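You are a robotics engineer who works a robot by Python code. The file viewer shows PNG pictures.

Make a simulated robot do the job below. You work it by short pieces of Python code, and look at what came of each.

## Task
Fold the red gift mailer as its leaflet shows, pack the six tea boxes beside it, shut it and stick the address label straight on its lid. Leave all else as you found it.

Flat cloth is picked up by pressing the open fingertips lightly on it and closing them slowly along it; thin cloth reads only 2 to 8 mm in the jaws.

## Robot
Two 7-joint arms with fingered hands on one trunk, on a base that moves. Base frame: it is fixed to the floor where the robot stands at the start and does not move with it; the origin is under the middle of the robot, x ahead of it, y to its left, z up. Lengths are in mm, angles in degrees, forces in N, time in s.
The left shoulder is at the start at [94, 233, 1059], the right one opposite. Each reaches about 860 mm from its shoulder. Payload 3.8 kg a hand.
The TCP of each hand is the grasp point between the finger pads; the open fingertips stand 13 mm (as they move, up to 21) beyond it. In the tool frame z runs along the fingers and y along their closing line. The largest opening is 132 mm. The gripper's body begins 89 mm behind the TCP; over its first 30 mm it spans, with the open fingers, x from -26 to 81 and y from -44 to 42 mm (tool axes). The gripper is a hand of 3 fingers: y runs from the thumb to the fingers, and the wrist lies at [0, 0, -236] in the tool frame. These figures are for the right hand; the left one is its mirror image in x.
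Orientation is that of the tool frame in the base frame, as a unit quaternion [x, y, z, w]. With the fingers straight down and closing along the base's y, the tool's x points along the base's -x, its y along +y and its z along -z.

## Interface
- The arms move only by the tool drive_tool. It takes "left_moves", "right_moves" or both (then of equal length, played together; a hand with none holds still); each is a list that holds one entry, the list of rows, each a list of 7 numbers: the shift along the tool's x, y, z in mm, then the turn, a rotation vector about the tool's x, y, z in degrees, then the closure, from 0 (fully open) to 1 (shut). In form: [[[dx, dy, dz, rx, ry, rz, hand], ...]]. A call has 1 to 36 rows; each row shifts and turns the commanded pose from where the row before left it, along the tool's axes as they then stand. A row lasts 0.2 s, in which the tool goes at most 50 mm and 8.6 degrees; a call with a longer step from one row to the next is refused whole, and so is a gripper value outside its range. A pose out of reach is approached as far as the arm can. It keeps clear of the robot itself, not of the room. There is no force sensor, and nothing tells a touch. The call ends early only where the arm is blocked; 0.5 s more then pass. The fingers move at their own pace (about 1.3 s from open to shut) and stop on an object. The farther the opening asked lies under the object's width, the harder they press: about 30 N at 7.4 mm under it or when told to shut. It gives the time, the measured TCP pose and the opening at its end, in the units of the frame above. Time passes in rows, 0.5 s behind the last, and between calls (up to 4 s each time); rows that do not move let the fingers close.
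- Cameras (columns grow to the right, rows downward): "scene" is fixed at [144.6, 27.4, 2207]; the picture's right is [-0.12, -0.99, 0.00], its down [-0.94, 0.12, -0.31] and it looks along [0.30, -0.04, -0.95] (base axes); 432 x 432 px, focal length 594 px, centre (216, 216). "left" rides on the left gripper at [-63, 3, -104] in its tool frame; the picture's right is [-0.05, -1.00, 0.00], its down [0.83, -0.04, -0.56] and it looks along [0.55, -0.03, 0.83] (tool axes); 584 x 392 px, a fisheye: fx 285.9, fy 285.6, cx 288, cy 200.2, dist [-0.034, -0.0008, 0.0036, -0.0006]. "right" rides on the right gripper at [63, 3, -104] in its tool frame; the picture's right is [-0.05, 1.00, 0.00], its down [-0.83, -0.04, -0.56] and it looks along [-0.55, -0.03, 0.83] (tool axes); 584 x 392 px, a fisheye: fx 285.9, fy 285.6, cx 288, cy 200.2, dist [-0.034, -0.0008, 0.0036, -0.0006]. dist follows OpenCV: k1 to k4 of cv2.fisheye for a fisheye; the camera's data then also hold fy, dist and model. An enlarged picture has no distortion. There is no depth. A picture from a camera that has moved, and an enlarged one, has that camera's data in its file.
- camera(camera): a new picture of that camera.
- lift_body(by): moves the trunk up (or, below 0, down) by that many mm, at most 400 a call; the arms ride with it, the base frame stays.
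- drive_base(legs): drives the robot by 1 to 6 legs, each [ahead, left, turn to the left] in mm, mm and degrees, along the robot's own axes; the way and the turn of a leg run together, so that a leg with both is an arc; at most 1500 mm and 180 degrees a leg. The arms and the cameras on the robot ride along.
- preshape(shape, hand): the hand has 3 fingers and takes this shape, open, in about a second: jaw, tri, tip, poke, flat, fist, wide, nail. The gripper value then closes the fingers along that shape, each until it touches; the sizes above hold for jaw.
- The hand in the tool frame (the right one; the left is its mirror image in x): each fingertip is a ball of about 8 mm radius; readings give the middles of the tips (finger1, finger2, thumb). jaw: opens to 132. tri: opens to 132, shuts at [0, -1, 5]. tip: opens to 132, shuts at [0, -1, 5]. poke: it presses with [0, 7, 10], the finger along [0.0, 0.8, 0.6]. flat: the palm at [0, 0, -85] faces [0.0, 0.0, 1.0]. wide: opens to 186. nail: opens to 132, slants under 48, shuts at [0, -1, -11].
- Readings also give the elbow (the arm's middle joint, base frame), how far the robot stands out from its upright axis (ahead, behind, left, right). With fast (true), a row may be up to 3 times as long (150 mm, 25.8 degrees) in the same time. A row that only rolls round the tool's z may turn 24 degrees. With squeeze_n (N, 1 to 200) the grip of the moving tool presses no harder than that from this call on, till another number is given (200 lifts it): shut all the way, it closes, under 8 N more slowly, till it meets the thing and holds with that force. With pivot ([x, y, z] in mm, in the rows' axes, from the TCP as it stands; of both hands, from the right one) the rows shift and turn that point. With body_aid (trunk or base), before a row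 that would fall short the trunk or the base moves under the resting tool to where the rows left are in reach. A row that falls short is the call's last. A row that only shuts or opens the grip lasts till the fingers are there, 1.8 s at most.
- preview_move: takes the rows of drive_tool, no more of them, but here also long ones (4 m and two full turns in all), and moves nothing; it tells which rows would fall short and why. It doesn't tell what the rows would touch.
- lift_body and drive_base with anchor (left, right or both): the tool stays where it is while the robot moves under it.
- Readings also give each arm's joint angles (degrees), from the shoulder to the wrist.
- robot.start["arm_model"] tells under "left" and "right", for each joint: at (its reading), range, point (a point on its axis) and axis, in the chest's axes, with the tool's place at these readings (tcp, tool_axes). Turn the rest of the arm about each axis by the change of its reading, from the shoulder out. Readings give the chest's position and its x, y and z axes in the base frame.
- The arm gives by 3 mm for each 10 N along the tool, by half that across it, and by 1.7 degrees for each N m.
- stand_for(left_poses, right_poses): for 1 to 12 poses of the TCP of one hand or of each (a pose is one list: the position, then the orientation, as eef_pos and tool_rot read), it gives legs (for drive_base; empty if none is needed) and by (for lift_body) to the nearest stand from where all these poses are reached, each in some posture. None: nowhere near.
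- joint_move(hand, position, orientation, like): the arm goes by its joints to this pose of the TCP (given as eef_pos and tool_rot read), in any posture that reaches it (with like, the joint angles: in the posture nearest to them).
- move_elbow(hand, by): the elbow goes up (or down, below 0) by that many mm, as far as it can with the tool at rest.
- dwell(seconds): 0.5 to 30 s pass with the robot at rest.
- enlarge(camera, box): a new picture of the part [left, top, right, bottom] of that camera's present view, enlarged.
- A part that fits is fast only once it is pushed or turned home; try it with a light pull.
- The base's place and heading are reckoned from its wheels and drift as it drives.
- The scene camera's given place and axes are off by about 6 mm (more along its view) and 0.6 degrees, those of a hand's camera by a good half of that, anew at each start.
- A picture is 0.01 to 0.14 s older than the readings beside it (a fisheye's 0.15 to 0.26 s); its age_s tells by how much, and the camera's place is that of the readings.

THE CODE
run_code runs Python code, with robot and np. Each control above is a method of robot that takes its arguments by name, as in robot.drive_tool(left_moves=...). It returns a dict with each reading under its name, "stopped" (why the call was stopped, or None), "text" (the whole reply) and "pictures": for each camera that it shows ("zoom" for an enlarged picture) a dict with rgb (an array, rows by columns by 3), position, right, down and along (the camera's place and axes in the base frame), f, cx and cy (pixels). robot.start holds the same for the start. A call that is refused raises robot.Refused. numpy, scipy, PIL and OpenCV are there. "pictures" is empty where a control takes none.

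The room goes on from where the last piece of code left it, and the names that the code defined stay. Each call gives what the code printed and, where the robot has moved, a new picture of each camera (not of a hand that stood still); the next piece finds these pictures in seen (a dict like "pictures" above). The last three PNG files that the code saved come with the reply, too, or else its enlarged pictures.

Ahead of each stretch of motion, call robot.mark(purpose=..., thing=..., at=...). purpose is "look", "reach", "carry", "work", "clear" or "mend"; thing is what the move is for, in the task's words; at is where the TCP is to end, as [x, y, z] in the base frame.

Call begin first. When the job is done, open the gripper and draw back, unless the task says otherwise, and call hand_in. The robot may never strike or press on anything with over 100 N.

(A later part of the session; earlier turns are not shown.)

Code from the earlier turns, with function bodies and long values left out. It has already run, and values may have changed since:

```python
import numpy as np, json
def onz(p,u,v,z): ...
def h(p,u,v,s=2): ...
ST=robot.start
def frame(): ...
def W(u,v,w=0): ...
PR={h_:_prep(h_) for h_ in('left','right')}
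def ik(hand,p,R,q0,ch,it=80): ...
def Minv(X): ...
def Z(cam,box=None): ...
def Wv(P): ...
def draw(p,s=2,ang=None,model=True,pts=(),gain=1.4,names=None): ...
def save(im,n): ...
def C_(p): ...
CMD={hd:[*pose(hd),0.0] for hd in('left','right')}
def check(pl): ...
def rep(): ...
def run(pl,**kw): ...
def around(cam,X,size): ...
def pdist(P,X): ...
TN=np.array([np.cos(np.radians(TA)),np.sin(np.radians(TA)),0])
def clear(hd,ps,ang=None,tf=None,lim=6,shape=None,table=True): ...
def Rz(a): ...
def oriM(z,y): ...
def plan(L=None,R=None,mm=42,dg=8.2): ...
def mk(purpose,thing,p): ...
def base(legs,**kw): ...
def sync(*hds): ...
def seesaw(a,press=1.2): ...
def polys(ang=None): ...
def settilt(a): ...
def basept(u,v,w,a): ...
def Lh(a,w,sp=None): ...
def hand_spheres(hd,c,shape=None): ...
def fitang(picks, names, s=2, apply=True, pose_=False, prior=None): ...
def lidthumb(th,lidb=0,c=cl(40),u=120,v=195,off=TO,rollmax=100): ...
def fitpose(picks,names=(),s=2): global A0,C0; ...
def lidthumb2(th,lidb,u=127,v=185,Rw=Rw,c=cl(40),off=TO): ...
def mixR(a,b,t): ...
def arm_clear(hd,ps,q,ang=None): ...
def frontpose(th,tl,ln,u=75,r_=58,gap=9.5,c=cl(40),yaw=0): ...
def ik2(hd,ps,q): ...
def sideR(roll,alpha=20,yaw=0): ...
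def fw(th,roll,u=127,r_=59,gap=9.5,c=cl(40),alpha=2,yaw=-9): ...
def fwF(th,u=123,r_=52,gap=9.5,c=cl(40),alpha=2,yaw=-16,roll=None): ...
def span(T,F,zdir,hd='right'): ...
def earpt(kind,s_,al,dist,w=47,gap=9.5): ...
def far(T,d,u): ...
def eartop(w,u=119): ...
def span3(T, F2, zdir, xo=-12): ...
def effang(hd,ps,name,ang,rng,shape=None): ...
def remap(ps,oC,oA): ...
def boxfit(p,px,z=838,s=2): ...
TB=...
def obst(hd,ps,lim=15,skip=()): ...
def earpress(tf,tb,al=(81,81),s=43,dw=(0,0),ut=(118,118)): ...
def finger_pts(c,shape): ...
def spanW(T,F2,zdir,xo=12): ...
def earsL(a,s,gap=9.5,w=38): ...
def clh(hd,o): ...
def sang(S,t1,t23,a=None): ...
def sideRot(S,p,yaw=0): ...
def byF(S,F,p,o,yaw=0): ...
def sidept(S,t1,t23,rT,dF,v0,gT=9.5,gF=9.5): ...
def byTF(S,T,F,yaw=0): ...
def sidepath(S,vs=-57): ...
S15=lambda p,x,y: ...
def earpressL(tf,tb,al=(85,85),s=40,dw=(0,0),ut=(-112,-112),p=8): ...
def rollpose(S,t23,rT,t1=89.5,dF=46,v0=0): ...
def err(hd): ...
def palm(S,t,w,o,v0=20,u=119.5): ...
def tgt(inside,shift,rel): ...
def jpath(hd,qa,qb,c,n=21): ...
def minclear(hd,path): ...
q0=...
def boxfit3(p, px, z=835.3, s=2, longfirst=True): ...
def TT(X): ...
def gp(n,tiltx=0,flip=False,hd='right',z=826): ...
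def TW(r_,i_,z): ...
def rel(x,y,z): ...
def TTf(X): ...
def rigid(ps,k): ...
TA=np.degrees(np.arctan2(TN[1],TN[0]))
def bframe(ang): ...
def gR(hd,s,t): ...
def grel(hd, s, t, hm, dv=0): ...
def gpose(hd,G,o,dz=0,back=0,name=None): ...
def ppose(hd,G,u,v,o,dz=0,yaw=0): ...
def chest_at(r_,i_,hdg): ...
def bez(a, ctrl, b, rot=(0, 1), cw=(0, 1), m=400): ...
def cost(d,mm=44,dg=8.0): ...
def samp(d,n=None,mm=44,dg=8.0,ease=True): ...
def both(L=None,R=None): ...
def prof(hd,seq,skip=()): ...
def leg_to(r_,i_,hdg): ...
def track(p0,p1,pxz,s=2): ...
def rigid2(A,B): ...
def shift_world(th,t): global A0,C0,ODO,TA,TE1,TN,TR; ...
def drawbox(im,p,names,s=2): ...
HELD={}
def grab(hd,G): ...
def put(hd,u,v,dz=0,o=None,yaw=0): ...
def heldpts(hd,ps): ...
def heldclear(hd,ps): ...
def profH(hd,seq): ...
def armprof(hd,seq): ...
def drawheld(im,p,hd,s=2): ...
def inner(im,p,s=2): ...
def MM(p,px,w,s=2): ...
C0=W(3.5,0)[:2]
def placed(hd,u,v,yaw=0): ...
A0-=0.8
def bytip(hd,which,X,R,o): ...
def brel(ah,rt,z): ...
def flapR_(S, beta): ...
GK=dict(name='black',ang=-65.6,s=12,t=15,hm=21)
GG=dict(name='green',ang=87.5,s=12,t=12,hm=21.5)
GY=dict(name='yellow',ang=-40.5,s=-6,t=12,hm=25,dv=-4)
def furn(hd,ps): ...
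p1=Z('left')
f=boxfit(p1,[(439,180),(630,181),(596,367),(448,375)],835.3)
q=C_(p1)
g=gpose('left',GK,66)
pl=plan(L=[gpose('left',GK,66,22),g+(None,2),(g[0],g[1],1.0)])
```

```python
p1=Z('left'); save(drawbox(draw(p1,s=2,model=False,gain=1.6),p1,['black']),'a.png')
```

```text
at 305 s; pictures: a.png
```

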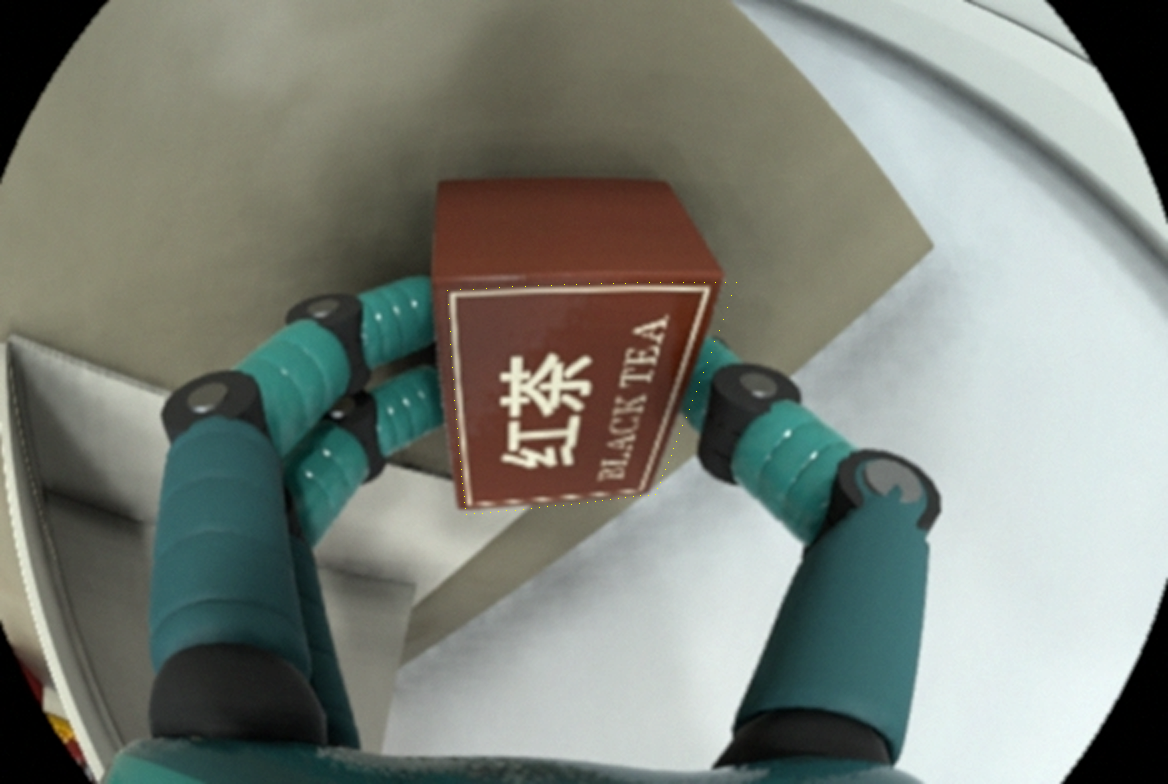

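```python
TB['black'].update(boxfit(p1,[(434,278),(722,272),(647,492),(457,509)],835.3)); print(TB['black'])
sync('left','right'); grab('left',GK); a=CMD['left']
b_=np.array(ST['robot x, y, heading'])
pk=put('left',0,0,100)
pre=(brel(465,-225,pk[0][2]),Rz(b_[2]-TA)@pk[1],1.0)
L=samp(bez(a,[a[0]+[0,0,80]+TN*-10,TW(-690,370,930),TW(-600,275,930)],pre,rot=(0.35,1)))
pl=both(L); check(pl); print([furn('left',(s[0],s[1],clh('left',48)))['leaf'][0] for s in L],profH('left',L))
Pf=np.array([[-566,383,800],[-137,383,800],[-137,548,1050],[-566,548,1050]],float)
print([round(pdist(Pf,np.array([np.append(TTf(x),x[2]) for x in heldpts('left',s)])).min()) for s in L])
```

```text
{'c': array([988.6, 356.4, 835.3]), 'ang': np.float64(-66.4), 'L': np.float64(70.3), 'Wd': np.float64(49.0)}
in box frame [-1.8  1.2 23.5] planned [ 0.9 -1.1 25.3]
left 13 rows; ik err 0.0 margin 12 q [125.  79. -79. 127.  90. -95. -14.] elbow [-639.  -20.  356.]
every row is in reach
left fingertips at the last pose, as now bent (base frame): [[680.0, 93.0, 914.0], [701.0, 84.0, 920.0], [712.0, 146.0, 931.0]]
[30, 36, 42, 51, 71, 88, 97, 110, 125, 135, 143, 146, 146] [(60, 60), (60, 60), (60, 60), (60, 60), (60, 60), (60, 60), (60, 60), (60, 60), (60, 60), (60, 60), (60, 60), (60, 60), (60, 60)]
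[87, 56, 39, 39, 50, 57, 72, 89, 102, 110, 115, 119, 120]
at 305 s; pictures: scene
```

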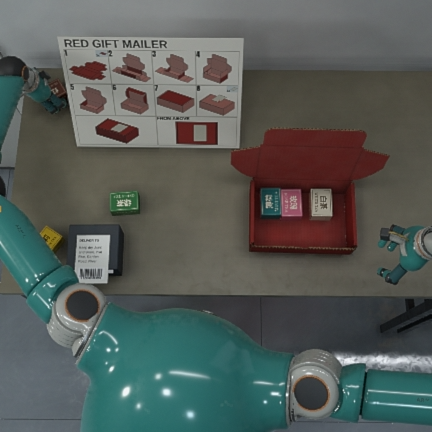

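```python
def hinge(back=83): return np.array([0,80+73*np.cos(np.radians(back)),1.5+73*np.sin(np.radians(back))])
def lidF(th):  # columns: u, n (inner normal), s
    t=np.radians(th); s=np.array([0,-np.cos(t),np.sin(t)]); n=np.array([0,-np.sin(t),-np.cos(t)]); return n,s
def flappose(S,th,phi,o=None,beta=38,d=45,s0=108,back=0,bk=83,lag=0,du=0):
    sg=1 if S=='R' else -1; hd='right' if S=='R' else 'left'; n,s=lidF(th); eu=np.array([sg,0,0.])
    dd=lambda p: eu*np.cos(np.radians(p))+n*np.sin(np.radians(p))
    P=hinge(bk)+eu*(113+du)+s*s0+dd(phi)*d; b=np.radians(beta); D_=dd(phi-lag)
    z=-D_*np.sin(b)-s*np.cos(b); y=-dd(phi-lag+90); R=oriM(z,y)
    return (Wv(P-z*(4+back)),frame()@R,1.0 if o is None else clh(hd,o))
def tuckpose(hd,th,tau,o=None,d=45,u=0,lag=0,back=0,bk=83,ysign=1):
    n,s=lidF(th); t=lambda a: s*np.cos(np.radians(a))+n*np.sin(np.radians(a))
    P=hinge(bk)+s*154+t(tau)*d+[u,0,0]; z=-t(tau-lag); y=-t(tau-lag+90)*ysign
    return (Wv(P-z*(4+back)),frame()@oriM(z,y),1.0 if o is None else clh(hd,o))
for iF in(-325,-360):
    ch=chest_at(8,iF,0); print('F',iF)
    for hd,S in(('right','R'),('left','L')):
        q_=ST[hd+'_joint angles'] if hd=='right' else [115,80,-80,110,95,-75,-60]
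        for th,phi in((96,0),(96,30),(96,60),(96,96),(70,96),(55,96),(45,96)):
            ps=flappose(S,th,phi); q_,e,m,pts=ik(hd,ps[0],ps[1],q_,ch); print(' ',hd,th,phi,q_.round(),round(e,1),round(m),round(np.linalg.norm(pts[5]-pts[1])),'elbow',Minv(pts[3]).round())
        if hd=='right':
          for ys in(1,-1):
            qq=q_
            for th,tau,lag in((55,0,-10),(55,40,15),(55,80,25)):
                ps=tuckpose(hd,th,tau,lag=lag,ysign=ys); qq,e,m,pts=ik(hd,ps[0],ps[1],qq,ch); print('   tuck',ys,th,tau,qq.round(),round(e,1),round(m),round(np.linalg.norm(pts[5]-pts[1])),'elbow',Minv(pts[3]).round())
    for ps in(gpose('left',GG,70),gpose('left',GY,70),ppose('left',GG,16,-31,52),(W(0,98,50),frame()@gR('left',-30,0),0.5)):
        q_,e,m,pts=ik('left',ps[0],ps[1],[115,80,-80,110,95,-75,-20],ch); print('  L',q_.round(),round(e,1),round(m),round(np.linalg.norm(pts[5]-pts[1])))
print(PR['right'][5].tolist(),PR['left'][5].tolist())
```

```text
F -325
  right 96 0 [118.  67. -73.  67. 133. -84.  31.] 0.0 31 551 elbow [ 420. -152.  321.]
  right 96 30 [118.  79. -72.  96. 117. -65.  76.] 0.0 47 458 elbow [ 472. -201.  335.]
  right 96 60 [125.  79. -76. 113.  92. -66. 128.] 0.0 31 392 elbow [ 464. -201.  357.]
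  right 96 96 [ 115.   56.  -56.  112.   70. -105.  172.] 0.0 0 398 elbow [ 374. -123.  302.]
  right 70 96 [  89.   50.  -45.  139.   27. -115.  172.] 20.3 0 274 elbow [ 384. -137.  172.]
  right 55 96 [ 44.  -4. -25. 144. -41. -92. 108.] 0.0 0 250 elbow [ 180. -339.  -60.]
  right 45 96 [ 31.  -0. -31. 143. -48. -72. 119.] 0.0 1 255 elbow [ 217. -407.  -79.]
   tuck 1 55 0 [  77.  -23.  -12.  121.  -44. -115.    6.] 73.3 0 355 elbow [  48. -253.   56.]
   tuck 1 55 40 [  69.  -23.  -27.  131.  -51. -115.    6.] 12.2 0 310 elbow [  55. -282.   27.]
   tuck 1 55 80 [ 48.  -3. -48. 134. -60. -84.  32.] 0.0 10 297 elbow [ 176. -329.  -56.]
   tuck -1 55 0 [  78.  -23.   -6.  125.  -43. -115.  172.] 89.3 0 338 elbow [  49. -248.   59.]
   tuck -1 55 40 [  69.  -23.  -21.  137.  -49. -115.  172.] 54.0 0 281 elbow [  57. -280.   27.]
   tuck -1 55 80 [ 20. -23. -35. 143. -39. -51. 172.] 60.2 0 254 elbow [ 103. -477.  -43.]
  left 96 0 [116.  64. -69.  63. 130. -88.  30.] 0.0 27 560 elbow [-402. -157.  312.]
  left 96 30 [115.  78. -68.  94. 116. -67.  73.] 0.0 48 467 elbow [-459. -209.  325.]
  left 96 60 [123.  78. -73. 112.  92. -66. 125.] 0.0 32 398 elbow [-455. -213.  350.]
  left 96 96 [120.  59. -63. 112.  73. -98. 172.] 0.0 0 398 elbow [-376. -145.  328.]
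  left 70 96 [  90.   50.  -45.  139.   28. -115.  172.] 10.7 0 272 elbow [-377. -149.  175.]
  left 55 96 [ 37. -23. -18. 144. -40. -78.  90.] 0.2 0 249 elbow [ -81. -404.  -41.]
  left 45 96 [ 29.  -4. -28. 143. -43. -67. 113.] 0.0 1 252 elbow [-185. -429.  -78.]
  L [114.  76. -94.  71.  99. -94.  25.] 0.0 21 538
  L [  94.  109.  -89.   69.  128.  -72. -149.] 0.0 23 544
  L [129.  32. -92.  98.  89. -87.   4.] 0.0 28 451
  L [109.  46. -70.  73. 108. -69. -44.] 0.0 46 533
F -360
  right 96 0 [119.  59. -72.  51. 131. -90.  26.] 0.0 25 585 elbow [ 382. -164.  316.]
  right 96 30 [117.  74. -70.  87. 116. -67.  72.] 0.0 48 491 elbow [ 453. -214.  326.]
  right 96 60 [124.  75. -76. 105.  92. -66. 123.] 0.0 39 425 elbow [ 450. -220.  352.]
  right 96 96 [127.  59. -73. 104.  75. -91. 170.] 0.0 2 428 elbow [ 373. -169.  353.]
  right 70 96 [  92.   47.  -46.  133.   26. -115.  171.] 0.2 0 303 elbow [ 369. -164.  177.]
  right 55 96 [  55.   14.  -28.  139.  -29. -100.  126.] 0.1 5 275 elbow [ 262. -295.  -33.]
  right 45 96 [ 39.   6. -28. 138. -43. -75. 124.] 0.0 6 279 elbow [ 242. -393.  -73.]
   tuck 1 55 0 [  84.  -23.   -4.  114.  -42. -115.    5.] 53.0 0 386 elbow [  41. -268.   82.]
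   tuck 1 55 40 [  74.  -21.  -20.  127.  -47. -115.    7.] 0.0 0 332 elbow [  57. -295.   42.]
   tuck 1 55 80 [ 52.  -1. -43. 130. -55. -82.  34.] 0.0 14 315 elbow [ 182. -341.  -49.]
   tuck -1 55 0 [  86.  -23.    2.  118.  -42. -115.  172.] 70.4 0 372 elbow [  42. -263.   87.]
   tuck -1 55 40 [  76.  -23.  -12.  132.  -46. -115.  172.] 51.7 0 308 elbow [  50. -291.   51.]
   tuck -1 55 80 [ 29. -23. -27. 138. -35. -53. 172.] 60.1 0 276 elbow [ 100. -472.  -44.]
  left 96 0 [118.  55. -69.  46. 128. -94.  24.] 0.0 21 594 elbow [-359. -168.  311.]
  left 96 30 [115.  72. -67.  84. 116. -70.  69.] 0.0 45 500 elbow [-439. -222.  318.]
  left 96 60 [122.  74. -73. 103.  93. -66. 120.] 0.0 41 431 elbow [-440. -231.  345.]
  left 96 96 [126.  59. -72. 104.  75. -90. 168.] 0.0 4 429 elbow [-368. -181.  349.]
  left 70 96 [  86.   44.  -39.  133.   22. -115.  163.] 0.1 0 303 elbow [-355. -183.  145.]
  left 55 96 [ 55.  16. -27. 139. -25. -99. 127.] 0.1 5 272 elbow [-263. -300.  -30.]
  left 45 96 [ 39.   7. -27. 139. -39. -74. 123.] 0.0 5 276 elbow [-237. -398.  -72.]
  L [114.  68. -94.  58.  99. -95.  19.] 0.0 20 572
  L [  90.  102.  -81.   60.  126.  -76. -149.] 0.0 23 566
  L [128.  31. -92.  91.  89. -87.  -3.] 0.0 28 478
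  L [110.  41. -68.  60. 109. -72. -51.] 0.0 43 567
[[-66.0, 170.0], [-23.0, 147.0], [-147.0, 147.0], [2.0, 144.0], [-164.0, 164.0], [-115.0, 115.0], [-172.0, 172.0]] [[-66.0, 170.0], [-23.0, 147.0], [-147.0, 147.0], [2.0, 144.0], [-164.0, 164.0], [-115.0, 115.0], [-172.0, 172.0]]
at 305 s; pictures: none, as the robot has not moved
```

```python
def flappose(S,th,phi,o=None,beta=15,d=45,s0=108,back=0,bk=83,lag=0,du=0,ys=-1):
    sg=1 if S=='R' else -1; hd='right' if S=='R' else 'left'; n,s=lidF(th); eu=np.array([sg,0,0.])
    dd=lambda p: eu*np.cos(np.radians(p))+n*np.sin(np.radians(p))
    P=hinge(bk)+eu*(113+du)+s*s0+dd(phi)*d; b=np.radians(beta); D_=dd(phi-lag)
    z=-D_*np.sin(b)-s*np.cos(b); y=-dd(phi-lag+90)*ys; R=oriM(z,y)
    return (Wv(P-z*(4+back)),frame()@R,1.0 if o is None else clh(hd,o))
for iF in(-325,-350,-375):
  ch=chest_at(8,iF,0)
  for beta in(5,15,25):
    q_=[118,67,-80,67,110,-84,-120]; out=[]
    for th,phi in((96,0),(96,48),(96,96),(80,96),(65,96),(55,96),(48,96)):
        ps=flappose('R',th,phi,beta=beta); q_,e,m,pts=ik('right',ps[0],ps[1],q_,ch); out.append((round(e),round(m),round(np.linalg.norm(pts[5]-pts[1]))))
        if (th,phi)==(96,0): q0=q_.round()
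    print(iF,beta,out,q0,q_.round(),Minv(pts[3]).round())
```

```text
-325 5 [(0, 14, 567), (0, 20, 525), (0, 21, 521), (0, 29, 427), (0, 20, 342), (0, 9, 292), (0, 3, 263)] [ 131.   52.  -84.   60.  113. -101. -141.] [132.  63. -91. 141.  55. -89.  28.] [ 391. -149.  369.]
-325 15 [(0, 17, 561), (0, 28, 491), (0, 24, 483), (0, 30, 389), (0, 12, 308), (0, 3, 264), (0, 0, 249)] [ 126.   57.  -75.   62.  115.  -98. -141.] [ 170.   39. -138.  144.   45.  -68.   67.] [ 246. -207.  517.]
-325 25 [(0, 20, 557), (0, 36, 456), (0, 26, 445), (0, 22, 353), (0, 6, 279), (0, 0, 249), (11, 0, 249)] [ 119.   60.  -67.   64.  118.  -95. -142.] [ 38. -23. -19. 144. 137.  85.  90.] [  94. -394.  -39.]
-350 5 [(0, 12, 591), (0, 19, 549), (0, 20, 544), (0, 30, 450), (0, 25, 364), (0, 13, 314), (0, 7, 285)] [ 131.   47.  -84.   48.  112. -103. -147.] [129.  64. -90. 137.  54. -87.  23.] [ 396. -173.  360.]
-350 15 [(0, 15, 585), (0, 27, 514), (0, 24, 506), (0, 31, 412), (0, 17, 330), (0, 8, 286), (0, 3, 264)] [ 126.   51.  -76.   51.  114. -100. -147.] [131.  60. -97. 141.  41. -94.  33.] [ 377. -163.  360.]
-350 25 [(0, 18, 581), (0, 35, 480), (0, 27, 467), (0, 27, 375), (0, 11, 301), (0, 4, 267), (0, 1, 254)] [ 120.   55.  -67.   53.  116.  -97. -147.] [ 133.   54. -107.  143.   29. -102.   42.] [ 346. -151.  361.]
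-375 5 [(0, 9, 615), (0, 18, 572), (0, 18, 567), (0, 30, 472), (0, 30, 387), (0, 18, 336), (0, 12, 307)] [ 131.   38.  -83.   29.  108. -106. -157.] [127.  64. -89. 132.  53. -85.  19.] [ 398. -197.  352.]
-375 15 [(0, 12, 610), (0, 26, 538), (0, 24, 529), (0, 32, 434), (0, 22, 352), (0, 12, 308), (0, 7, 286)] [ 128.   44.  -76.   35.  111. -103. -155.] [128.  61. -94. 137.  39. -91.  28.] [ 385. -188.  348.]
-375 25 [(0, 15, 605), (0, 34, 504), (0, 27, 490), (0, 32, 397), (0, 15, 323), (0, 8, 288), (0, 5, 275)] [ 123.   48.  -68.   39.  114. -100. -154.] [ 128.   56. -102.  139.   27.  -99.   35.] [ 363. -177.  342.]
at 305 s; pictures: none, as the robot has not moved
```

```python
pre=(brel(480,-225,pk[0][2]),Rz(b_[2]-TA)@pk[1],1.0)
L=samp(bez(a,[a[0]+[0,0,80]+TN*-10,TW(-690,370,930),TW(-600,280,930)],pre,rot=(0.35,1)))
pl=both(L); print([furn('left',(s[0],s[1],clh('left',48)))['leaf'][0] for s in L])
mk('carry','black tea box',put('left',-56,-31)[0])
r=run(pl,squeeze_n=12)
assert not r['stopped']
tc=TTf(C0); print(tc,A0-TA)
lg=leg_to(tc[0],-350,A0-TA); print(lg)
r=base([lg]); print(TTf(np.array(ST['robot x, y, heading']))); rep()
```

```text
[30, 36, 42, 51, 70, 85, 93, 105, 118, 127, 133, 135, 133]
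t 307.9
left M [-369.6   94.7  126.8] err [0.8 1.7 0.3] rot [-0.1  0.3 -0.1] w 46.8 q [120.  76. -72. 123.  88. -99. -16.]
   tips [[-343.5, 79.2, 113.0], [-338.4, 100.8, 119.2], [-400.7, 103.1, 129.5]] tool [[-11.2, 31.1, 4.7], [11.9, 30.1, 4.6], [0.5, -32.0, 4.4]]
right M [ 144.8 -141.   190.5] err [-0.1  0.1  0. ] rot [0. 0. 0.] w 39.7 q [ 160.  113. -110.  118.  122.  -93.   38.]
   tips [[138.8, -110.4, 188.3], [161.2, -116.0, 182.3], [136.3, -168.6, 186.7]] tool [[12.3, 28.2, 5.7], [-11.6, 28.3, 5.3], [0.3, -28.8, 4.0]]
[  8.5 185. ] -0.8000000000000007
[-69.5, -294.6, 14.8]
base [  33.  -174.3   -8.1] t 311.1
[   9.17254287 -354.84657984]
left M [-218.8  -55.2  126.7] err [-1.6  4.8  0.2] rot [-0.2  0.2 -0.1] w 46.4 q [120.  77. -72. 123.  88. -99. -16.]
   tips [[-189.5, -63.5, 112.9], [-190.2, -41.2, 119.2], [-251.0, -54.9, 129.3]] tool [[-11.2, 31.1, 4.7], [11.9, 30.1, 4.6], [0.5, -32.0, 4.4]]
right M [ 339.9 -152.   190.4] err [-0.9  2.7 -0.1] rot [ 0.   0.1 -0. ] w 39.7 q [ 160.  113. -110.  118.  122.  -93.   38.]
   tips [[326.3, -123.9, 188.2], [349.4, -123.6, 182.2], [338.8, -180.8, 186.6]] tool [[12.3, 28.2, 5.7], [-11.6, 28.3, 5.3], [0.3, -28.8, 4.0]]
at 311 s; pictures: scene, right, left
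```

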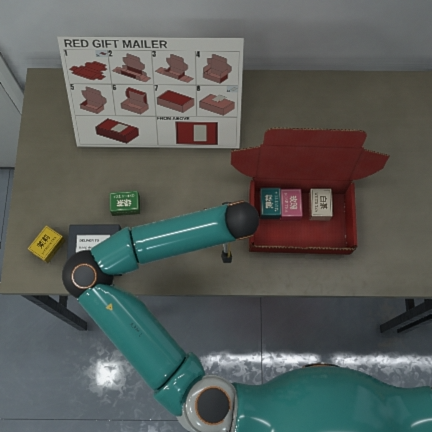

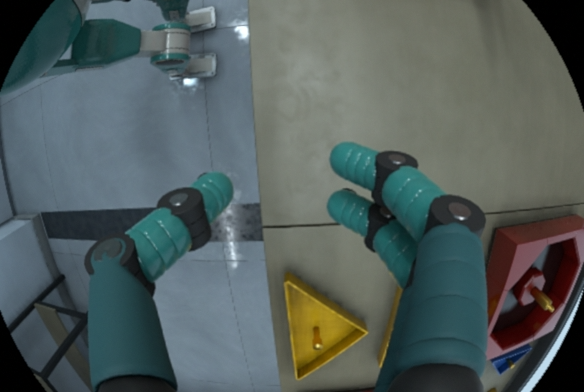

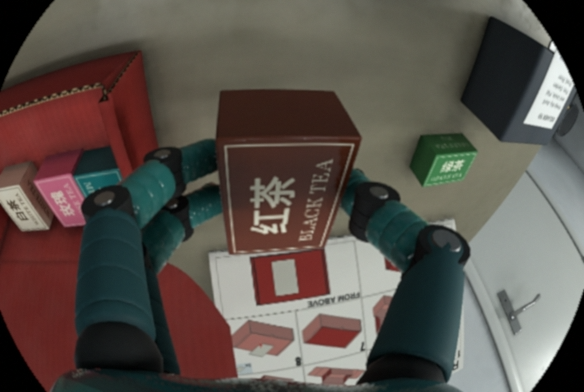

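```python
p1=Z('left'); save(inner(drawbox(draw(p1,s=2,model=False,gain=1.5,pts=[TW(-566,385,803),TW(-548,149,877),TW(-430,150,877),TW(-430,151,800),TW(-428,44,800),W(-125.5,-80,0)]),p1,['green','mint','rose','white']),p1),'a.png')
pM_=around('scene',W(0,0,30),110); save(inner(drawbox(draw(pM_,s=2,model=False,gain=1.5),pM_,['mint','rose','white']),pM_),'b.png')
```

```text
at 311 s; pictures: a.png, b.png
```

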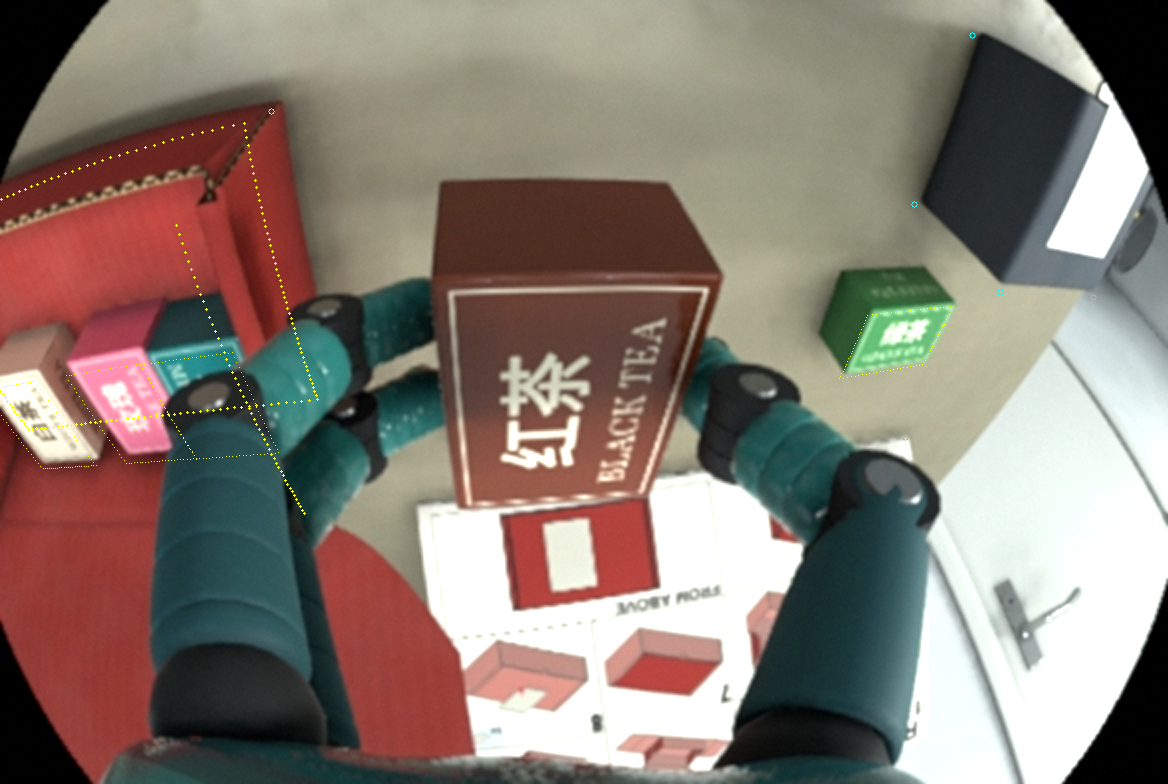

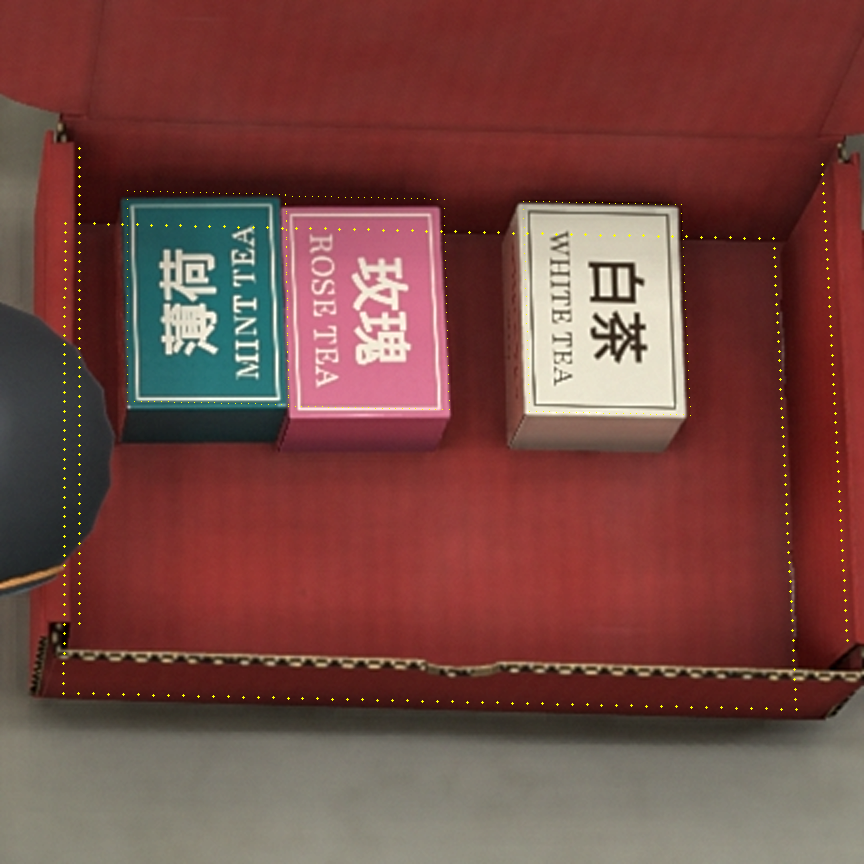

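```python
q=C_(p1)
TB['mint']['c']=W(-71.5,39.5,38.3); TB['rose']['c']=W(-21.5,37.5,38.3); TB['white']['c']=W(52.5,39.8,38.3)
prs=[((283,102),W(-125.5,-80,0)),((982,34),TW(-428,44,800)),((923,203),TW(-430,151,800)),((68,363),W(3.5,2.5,38.3)),((146,346),W(-46.5,2.5,38.3)),((129,454),W(3.5,72.5,38.3)),((42,462),W(77.5,74.8,38.3)),((909,438),TW(-566,385,803))]
A_=np.array([X for px,X in prs]); B_=np.array([onz(*h(q,*px),X[2]) for px,X in prs]); print(((B_-A_)@frame()).round(1)[:,:2].tolist())
print(boxfit(p1,[(869,311),(954,301),(925,363),(843,372)],835.3),TB['green'])
```

```text
[[-5.3, -3.1], [-6.4, -3.2], [-6.5, -2.2], [-7.1, -3.9], [-8.9, -6.0], [-7.6, -4.2], [-4.1, -5.0], [-6.6, 1.4]]
{'c': array([659.8, 187.1, 835.3]), 'ang': np.float64(87.7), 'L': np.float64(70.4), 'Wd': np.float64(50.4)} {'c': array([662.86786487, 186.43253575, 835.3       ]), 'ang': np.float64(87.52), 'L': np.float64(69.9), 'Wd': np.float64(49.0)}
at 311 s; pictures: none, as the robot has not moved
```

```python
fg=boxfit(p1,[(869,311),(954,301),(925,363),(843,372)],835.3)
shift_world(0,(frame()@[-6.3,-3.5,0])[:2]); TB['green'].update(fg)
sync('left','right'); a=CMD['left']; hi=put('left',-52,-37,58)
L=samp(bez(a,[W(-140,-45,140),W(-52,-36,140)],hi)); pl=both(L); print(profH('left',L))
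print([clear('left',(lambda s:(s[0],s[1],clh('left',54)))(put('left',-56,v,0)),lim=8) for v in(-38,-30)])
r=run(pl,squeeze_n=12)
```

```text
[(47, 52), (35, 34), (41, 34), (44, 28), (31, 13), (22, 11)]
[{'base/f1tip': 0.5, 'base/f1l0': 4.8, 'base/f2tip': 6.8, 'stripL/thl1': 3.5, 'innerL/thl1': 3.5, 'table/f1tip': 3.0, 'table/f1l0': 7.3}, {'base/f1tip': 0.5, 'base/f1l0': 4.8, 'base/f2tip': 6.8, 'stripL/thl1': 3.5, 'innerL/thl1': 3.5, 'table/f1tip': 3.0, 'table/f1l0': 7.3}]
t 313.5
left M [-53.4 -37.9  85.2] err [ 0.3 -2.1  0.7] rot [ 0.   0.1 -0.2] w 46.5 q [125.  48. -80. 109.  85. -98.  -1.]
   tips [[-25.3, -46.7, 70.7], [-25.1, -23.3, 77.7], [-85.6, -38.0, 87.8]] tool [[-12.3, 30.0, 5.4], [12.2, 30.0, 4.8], [0.5, -32.0, 4.4]]
right M [ 346.3 -147.9  188.8] err [ 0.1  0.5 -1.6] rot [0. 0. 0.] w 39.7 q [ 158.  113. -109.  118.  122.  -93.   38.]
   tips [[332.7, -119.8, 186.6], [355.9, -119.6, 180.6], [345.2, -176.7, 185.0]] tool [[12.3, 28.2, 5.7], [-11.6, 28.3, 5.3], [0.3, -28.8, 4.0]]
at 314 s; pictures: scene, left
```

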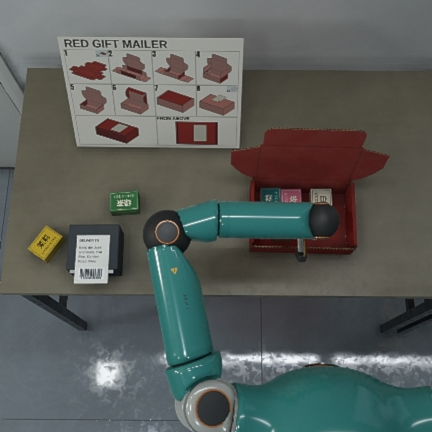

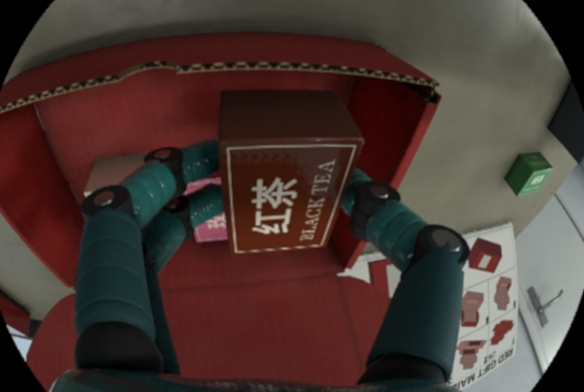

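```python
p1=Z('left'); save(inner(drawbox(drawheld(draw(p1,s=2,model=False,gain=1.7),p1,'left'),p1,['rose','mint','white']),p1),'a.png')
```

```text
at 314 s; pictures: a.png
```

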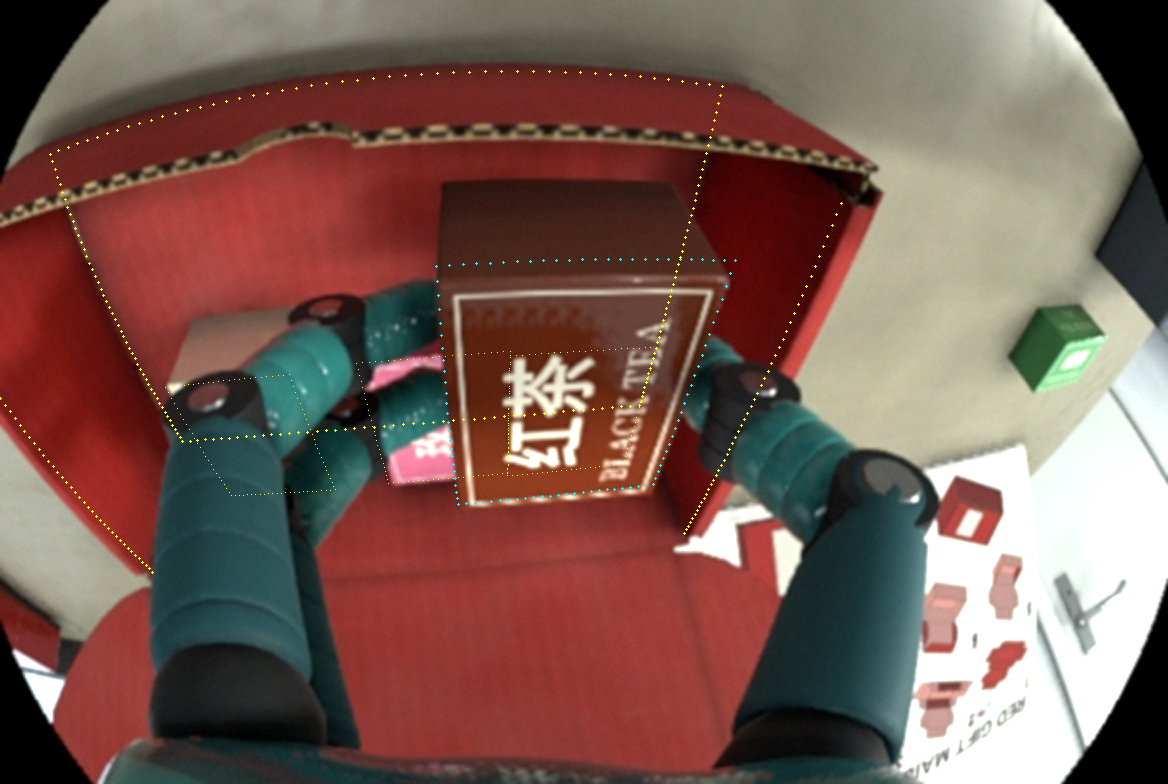

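```python
HELD['left']['p'][1]=-1.0; HELD['left']['p'][0]=-1.0
sync('left')
dn=plan(L=[put('left',-55,-38,34),put('left',-57,-38,9),put('left',-57,-31,1.0)+(None,2),put('left',-57,-31,1.0,55)])['left']
print(profH('left',dn))
r=run({'left':dn},squeeze_n=12); placed('left',-57,-31)
assert not r['stopped']
GG=dict(name='green',ang=TB['green']['ang'],s=12,t=8,hm=22)
a=CMD['left']; e=gpose('left',GG,70,60); up=(a[0]+frame()@[3,0,62],a[1],a[2])
L=samp(bez(a,[],up,m=40)+bez(up,[up[0]+[0,0,55],W(-200,-20,150),e[0]+[0,0,45]],e,rot=(0.1,0.95),cw=(0.2,0.6)))
pl=both(L); check(pl); print(prof('left',L),[furn('left',s)['disp'][0] for s in L], Minv(e[0]),Minv(e[0]+e[1]@[-68,0,-110]))
```

```text
[(14, 5), (6, 6), (5, 2), (2, 0), (2, 0)]
t 315.5
left M [-56.7 -30.5  27.7] err [1.3 1.5 0.2] rot [-0.  -0.1  0.1] w 53.7 q [120.  46. -84. 109.  80. -93.   1.]
   tips [[-24.1, -38.8, 14.0], [-23.9, -15.3, 19.6], [-93.4, -31.9, 31.8]] tool [[-11.8, 34.2, 3.9], [12.4, 34.6, 4.5], [-0.2, -36.8, 3.6]]
right M [ 346.3 -148.   188.8] err [ 0.1  0.4 -1.6] rot [0. 0. 0.] w 39.7 q [ 158.  113. -109.  118.  122.  -93.   38.]
   tips [[332.7, -119.9, 186.6], [355.9, -119.7, 180.6], [345.2, -176.8, 185.0]] tool [[12.3, 28.2, 5.7], [-11.6, 28.3, 5.3], [0.3, -28.8, 4.0]]
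left 16 rows; ik err 0.0 margin 16 q [ 125.   75. -101.   62.  107.  -98.   17.] elbow [-433. -211.  337.]
every row is in reach
left fingertips at the last pose, as now bent (base frame): [[693.0, 174.0, 873.0], [694.0, 198.0, 875.0], [624.0, 187.0, 889.0]]
[1, 23, 40, 46, 36, 37, 50, 54, 57, 60, 60, 60, 60, 55, 42, 29] [324, 331, 309, 284, 258, 232, 206, 181, 157, 134, 113, 92, 72, 53, 37, 26] [-431.5640871    33.96009911   86.35882751] [-352.00996134   65.09812504  183.44417355]
at 316 s; pictures: scene, left
```

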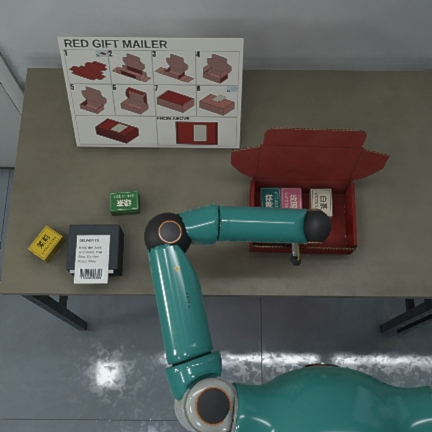

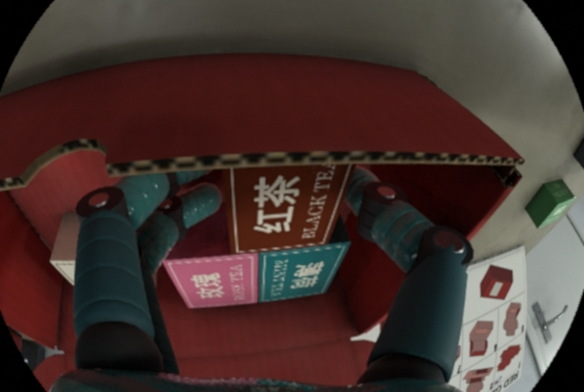

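```python
g=gpose('left',GG,68); up=(a[0]+frame()@[1,0,62],a[1],a[2])
L=samp(bez(a,[],up,m=40)+bez(up,[up[0]+[0,0,55],W(-200,-20,150),e[0]+[0,0,45]],e,rot=(0.1,0.95),cw=(0.2,0.6))+bez(e,[],g,m=40))+[g,(g[0],g[1],1.0)]
print(prof('left',L[:-1]),[furn('left',s)['disp'][0] for s in L[-6:-1]])
mk('reach','green tea box',g[0])
r=run(both(L),squeeze_n=12)
```

```text
[0, 20, 39, 47, 36, 36, 46, 55, 55, 60, 60, 60, 60, 60, 48, 31, 8, 8, 8] [45, 27, 21, 21, 21]
t 321.2
left M [-432.    34.4   25.1] err [-0.4  0.4 -1.3] rot [ 0.1 -0.2  0.1] w 46.0 q [110.  74. -85.  63.  98. -96.  19.]
   tips [[-424.8, 65.7, 10.8], [-448.4, 62.8, 15.2], [-428.4, 3.5, 27.0]] tool [[-12.2, 32.4, 6.2], [11.9, 31.7, 5.2], [-0.1, -30.8, 4.5]]
right M [ 346.4 -148.   188.8] err [ 0.2  0.4 -1.6] rot [0. 0. 0.] w 39.7 q [ 158.  113. -109.  118.  122.  -93.   38.]
   tips [[332.8, -119.9, 186.6], [356.0, -119.6, 180.6], [345.3, -176.8, 185.0]] tool [[12.3, 28.2, 5.7], [-11.6, 28.3, 5.3], [0.3, -28.8, 4.0]]
at 321 s; pictures: scene, left
```

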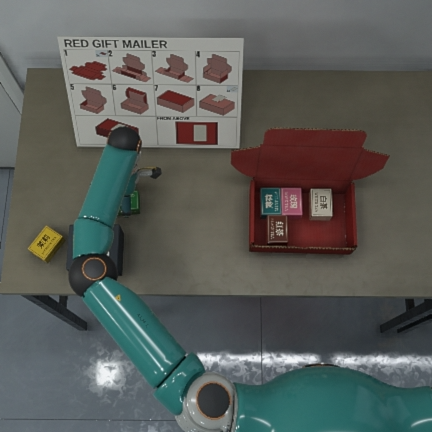

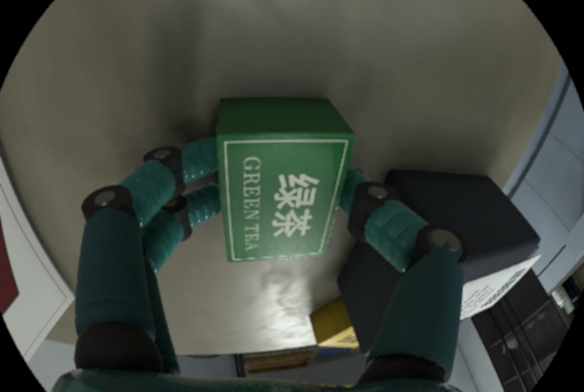

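```python
p1=Z('left'); save(drawbox(draw(p1,s=2,model=False,gain=1.2),p1,['green','yellow']),'a.png')
pM_=around('scene',W(0,0,30),110); save(inner(drawbox(draw(pM_,s=2,model=False,gain=1.5),pM_,['mint','rose','white','black']),pM_),'b.png')
```

```text
at 321 s; pictures: a.png, b.png
```

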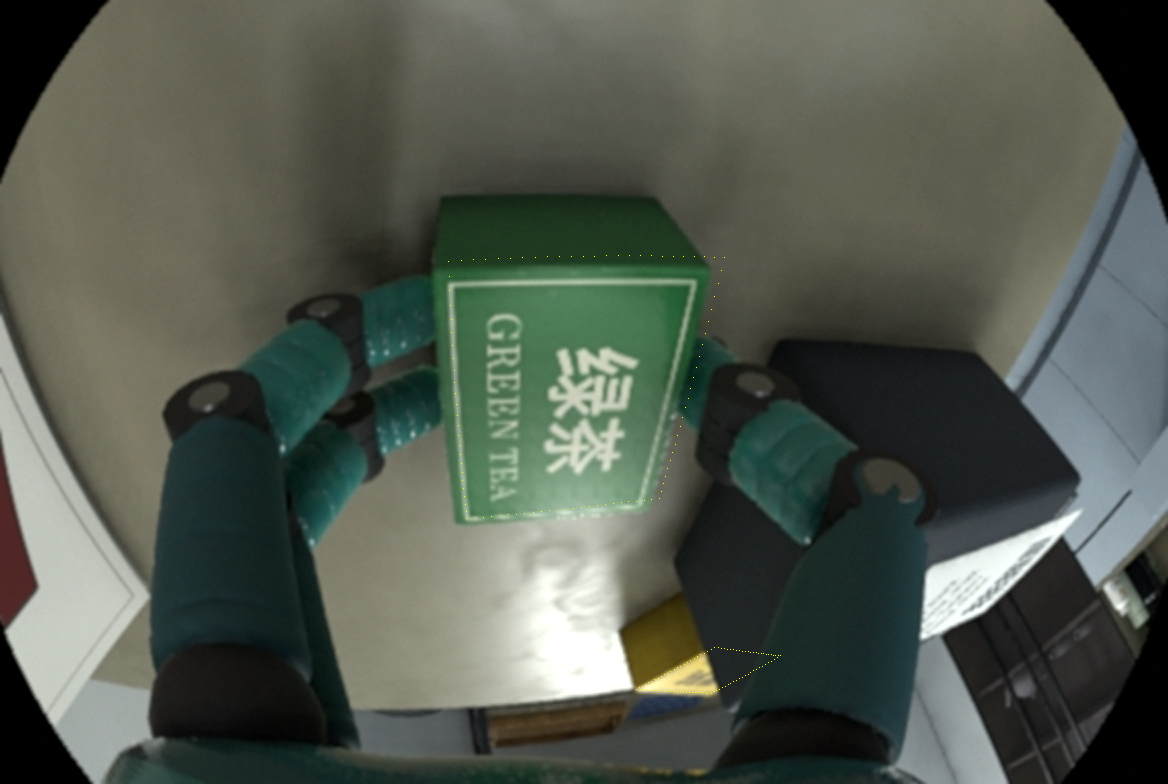

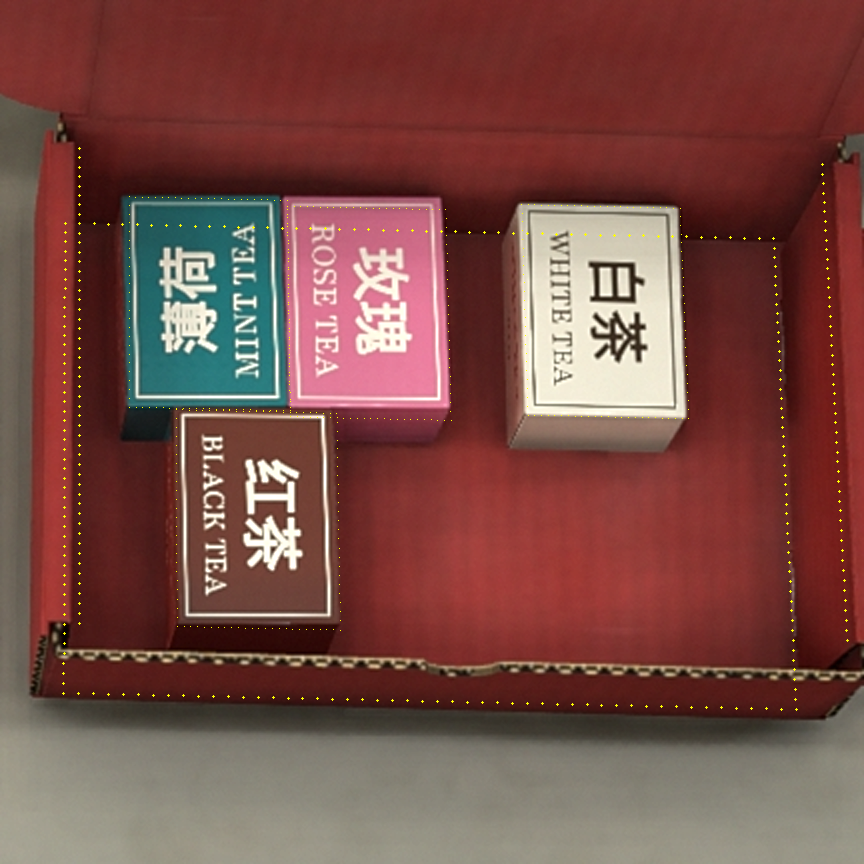

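```python
TB['green'].update(boxfit(p1,[(434,269),(710,268),(647,509),(456,524)],835.3)); print(TB['green'])
TB['rose']['c']=W(-21.5,40.5,38.3); TB['mint']['c']=W(-71.5,40,38.3)
sync('left'); grab('left',GG); a=CMD['left']
hi=put('left',18,-37,58)
L=samp(bez(a,[a[0]+[0,0,150],W(-200,-20,150),W(18,-37,165)],hi,rot=(0.1,0.85))+bez(hi,[],put('left',18,-37,9),m=40))
print(profH('left',L),[furn('left',s)['disp'][0] for s in L[:6]])
Rn=frame()@gR('left',22,8)
rel_=put('left',17.5,-31,0.6,55)
n1=bytip('left','f',W(52,-31,25),Rn,55); n2=bytip('left','f',W(10.5,-31,25),Rn,55)
N_=[put('left',17.5,-33,2),put('left',17.5,-31,0.6),rel_,rel_,rel_]+samp(bez(rel_,[],n1,m=40),n=2,ease=False)+samp(bez(n1,[],n2,m=40),n=4)
old=dict(TB['green']); TB['green'].update(c=W(17.5,-31,38.3),ang=A0)
for s in N_[2:]: print(clear('left',s,lim=6),obst('left',s,6))
TB['green'].update(old); check(both(L+N_))
```

```text
{'c': array([662.4, 189.6, 835.3]), 'ang': np.float64(86.9), 'L': np.float64(71.3), 'Wd': np.float64(50.2)}
in box frame [-1.  -2.9 25.1] planned [ 0.9 -0.6 26.4]
[(60, 60), (60, 60), (60, 60), (60, 60), (60, 60), (60, 60), (60, 60), (53, 60), (54, 60), (56, 50), (50, 47), (57, 45), (60, 41), (59, 42), (46, 31), (29, 13), (20, 7), (8, 7)] [41, 58, 68, 85, 109, 135]
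{'base/f1tip': 3.9} {'green/f2tip': np.float64(-0.7), 'black/thl0': np.float64(2.4)}
{'base/f1tip': 3.9} {'green/f2tip': np.float64(-0.7), 'black/thl0': np.float64(2.4)}
{'base/f1tip': 3.9} {'green/f2tip': np.float64(-0.7), 'black/thl0': np.float64(2.4)}
{} {'green/f2tip': np.float64(0.7)}
{} {'green/f2tip': np.float64(1.8)}
{} {'green/f2tip': np.float64(-5.1)}
{} {'green/f1l0': np.float64(-8.5)}
{} {'green/f1l0': np.float64(-8.5)}
{} {'green/f1l0': np.float64(-8.5)}
left 29 rows; ik err 0.0 margin 15 q [ 135.   32. -100.   92.   99.  -90.   -5.] elbow [-206. -132.  355.]
every row is in reach
left fingertips at the last pose, as now bent (base frame): [[522.0, -238.0, 824.0], [545.0, -242.0, 827.0], [538.0, -183.0, 850.0]]
at 321 s; pictures: scene
```

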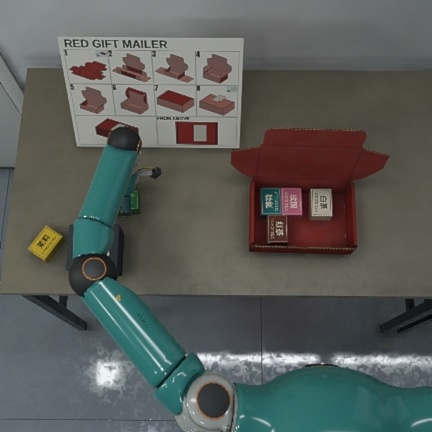

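```python
HELD['left']['p'][1]=-2.3; HELD['left']['p'][0]=-0.3
hi=put('left',18,-37,58)
L=samp(bez(a,[a[0]+[0,0,150],W(-200,-20,150),W(18,-37,165)],hi,rot=(0.1,0.85))+bez(hi,[],put('left',18,-37,9),m=40))
mk('carry','green tea box',put('left',17.5,-31)[0])
r=run(both(L),squeeze_n=12)
assert not r['stopped'] and np.linalg.norm(err('left'))<5
sync('left')
rel_=put('left',17.5,-31,0.6,55)
N_=[put('left',17.5,-33,2),put('left',17.5,-31,0.6),rel_,rel_,rel_]+samp(bez(rel_,[],n1,m=40),n=2,ease=False)+samp(bez(n1,[],n2,m=40),n=4)
r=run(both(N_),squeeze_n=12)
TB['green'].update(c=W(-22,-31,38.3),ang=A0); TB['black'].update(c=W(-72,-31,38.3),ang=A0)
```

```text
t 325.3
left M [ 20.7 -39.6  37. ] err [ 3.  -0.3 -0.1] rot [-0.1 -0.  -0. ] w 45.9 q [124.  33. -84.  93.  90. -93.  -2.]
   tips [[49.6, -49.5, 24.3], [49.1, -25.1, 27.3], [-12.6, -40.3, 40.0]] tool [[-12.0, 30.5, 5.0], [12.6, 30.4, 5.4], [0.2, -33.2, 3.9]]
right M [ 346.4 -147.9  188.9] err [ 0.2  0.5 -1.5] rot [0. 0. 0.] w 39.7 q [ 159.  113. -110.  118.  122.  -93.   38.]
   tips [[332.8, -119.8, 186.7], [356.0, -119.5, 180.7], [345.3, -176.7, 185.1]] tool [[12.3, 28.2, 5.7], [-11.6, 28.3, 5.3], [0.3, -28.8, 4.0]]
t 328.6
left M [-21.5 -32.   41.9] err [-1.4  1.5 -0.7] rot [-0.1  0.2  0.1] w 54.7 q [ 126.   33.  -88.   92.   90. -100.   -4.]
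   tips [[9.8, -41.2, 22.6], [10.7, -17.8, 25.6], [-56.0, -33.4, 52.1]] tool [[-11.8, 35.8, 4.7], [11.8, 36.7, 4.6], [0.0, -35.8, 3.5]]
right M [ 346.4 -147.9  188.4] err [ 0.2  0.5 -2. ] rot [0. 0. 0.] w 39.7 q [ 159.  113. -109.  118.  122.  -93.   38.]
   tips [[332.8, -119.8, 186.2], [356.0, -119.5, 180.2], [345.3, -176.7, 184.6]] tool [[12.3, 28.2, 5.7], [-11.6, 28.3, 5.3], [0.3, -28.8, 4.0]]
at 329 s; pictures: scene, left
```

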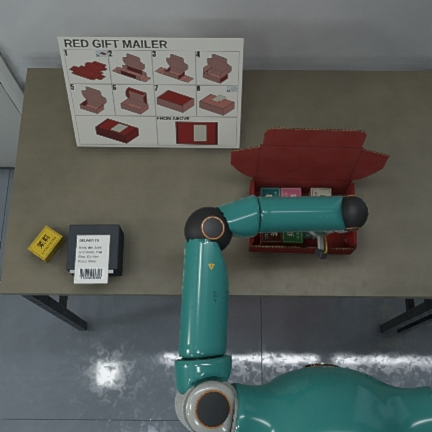

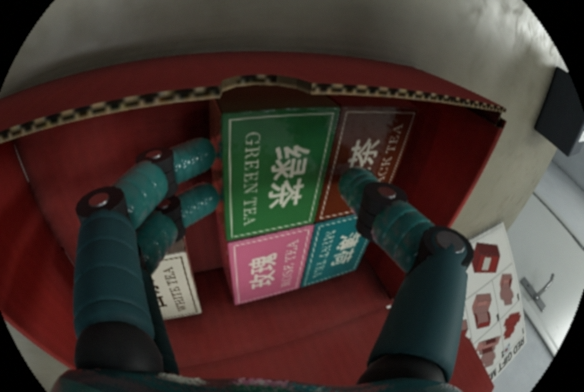

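```python
TB['yellow']['c']=TB['yellow']['c']+frame()@[3,0,0]
GY=dict(name='yellow',ang=TB['yellow']['ang'],s=-4,t=10,hm=25.5,dv=-3)
sync('left'); a=CMD['left']; e=gpose('left',GY,68,62); up=(a[0]+frame()@[5,0,50],a[1],a[2])
L=samp(bez(a,[],up,m=40)+bez(up,[up[0]+[0,0,70],W(-350,-40,160),e[0]+[0,0,110]],e,rot=(0.1,0.85),cw=(0.2,0.6)))
pl=both(L); check(pl); print(prof('left',L),[furn('left',s)['disp'][0] for s in L])
mk('reach','yellow (jasmine) tea box',gpose('left',GY,68)[0])
r=run(pl)
```

```text
left 18 rows; ik err 0.0 margin 19 q [ 101.  108.  -83.   64.  119.  -84. -144.] elbow [-526. -375.  332.]
every row is in reach
left fingertips at the last pose, as now bent (base frame): [[541.0, 370.0, 887.0], [559.0, 354.0, 891.0], [597.0, 416.0, 885.0]]
[2, 36, 44, 50, 44, 52, 60, 60, 60, 60, 60, 60, 60, 60, 60, 60, 60, 42] [370, 372, 341, 303, 265, 226, 189, 153, 120, 94, 79, 77, 70, 68, 63, 50, 31, 19]
t 332.5
left M [-621.2  -81.4   92.7] err [-1.  -1.   0.8] rot [-0.1 -0.2 -0.3] w 67.6 q [ 109.  108.  -92.   64.  120.  -84. -145.]
   tips [[-590.9, -114.0, 89.4], [-579.5, -93.9, 94.1], [-656.5, -57.7, 86.4]] tool [[-11.5, 42.9, 4.5], [12.1, 41.6, 3.8], [-0.3, -42.9, 3.2]]
right M [ 346.4 -148.   188.8] err [ 0.2  0.4 -1.6] rot [0. 0. 0.] w 39.7 q [ 158.  113. -109.  118.  122.  -93.   38.]
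   tips [[332.8, -119.9, 186.6], [356.0, -119.6, 180.6], [345.3, -176.8, 185.0]] tool [[12.3, 28.2, 5.7], [-11.6, 28.3, 5.3], [0.3, -28.8, 4.0]]
at 333 s; pictures: scene, left
```

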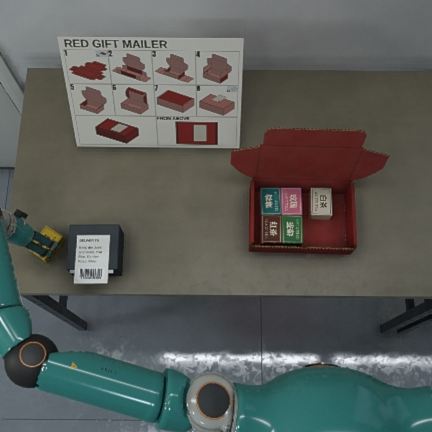

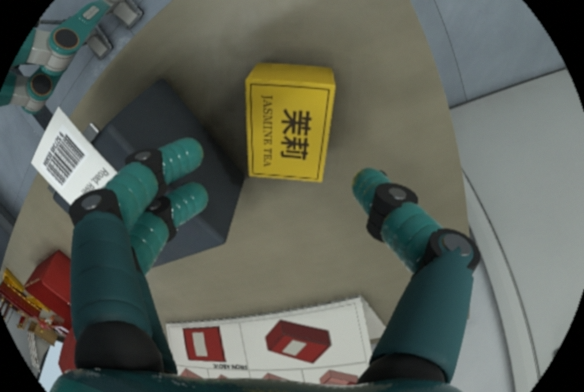

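```python
pYh=Z('left'); save(drawbox(draw(pYh,s=2,model=False,gain=1.0,pts=[TW(-548,149,877),TW(-547,41,877),TW(-547,43,800),TW(-548,151,800),TW(-527,123,877),TW(-526,9,877)]),pYh,['yellow']),'a.png')
pM_=around('scene',W(0,0,30),110); save(inner(drawbox(draw(pM_,s=2,model=False,gain=1.5),pM_,['mint','rose','white','black','green']),pM_),'b.png')
```

```text
at 333 s; pictures: a.png, b.png
```

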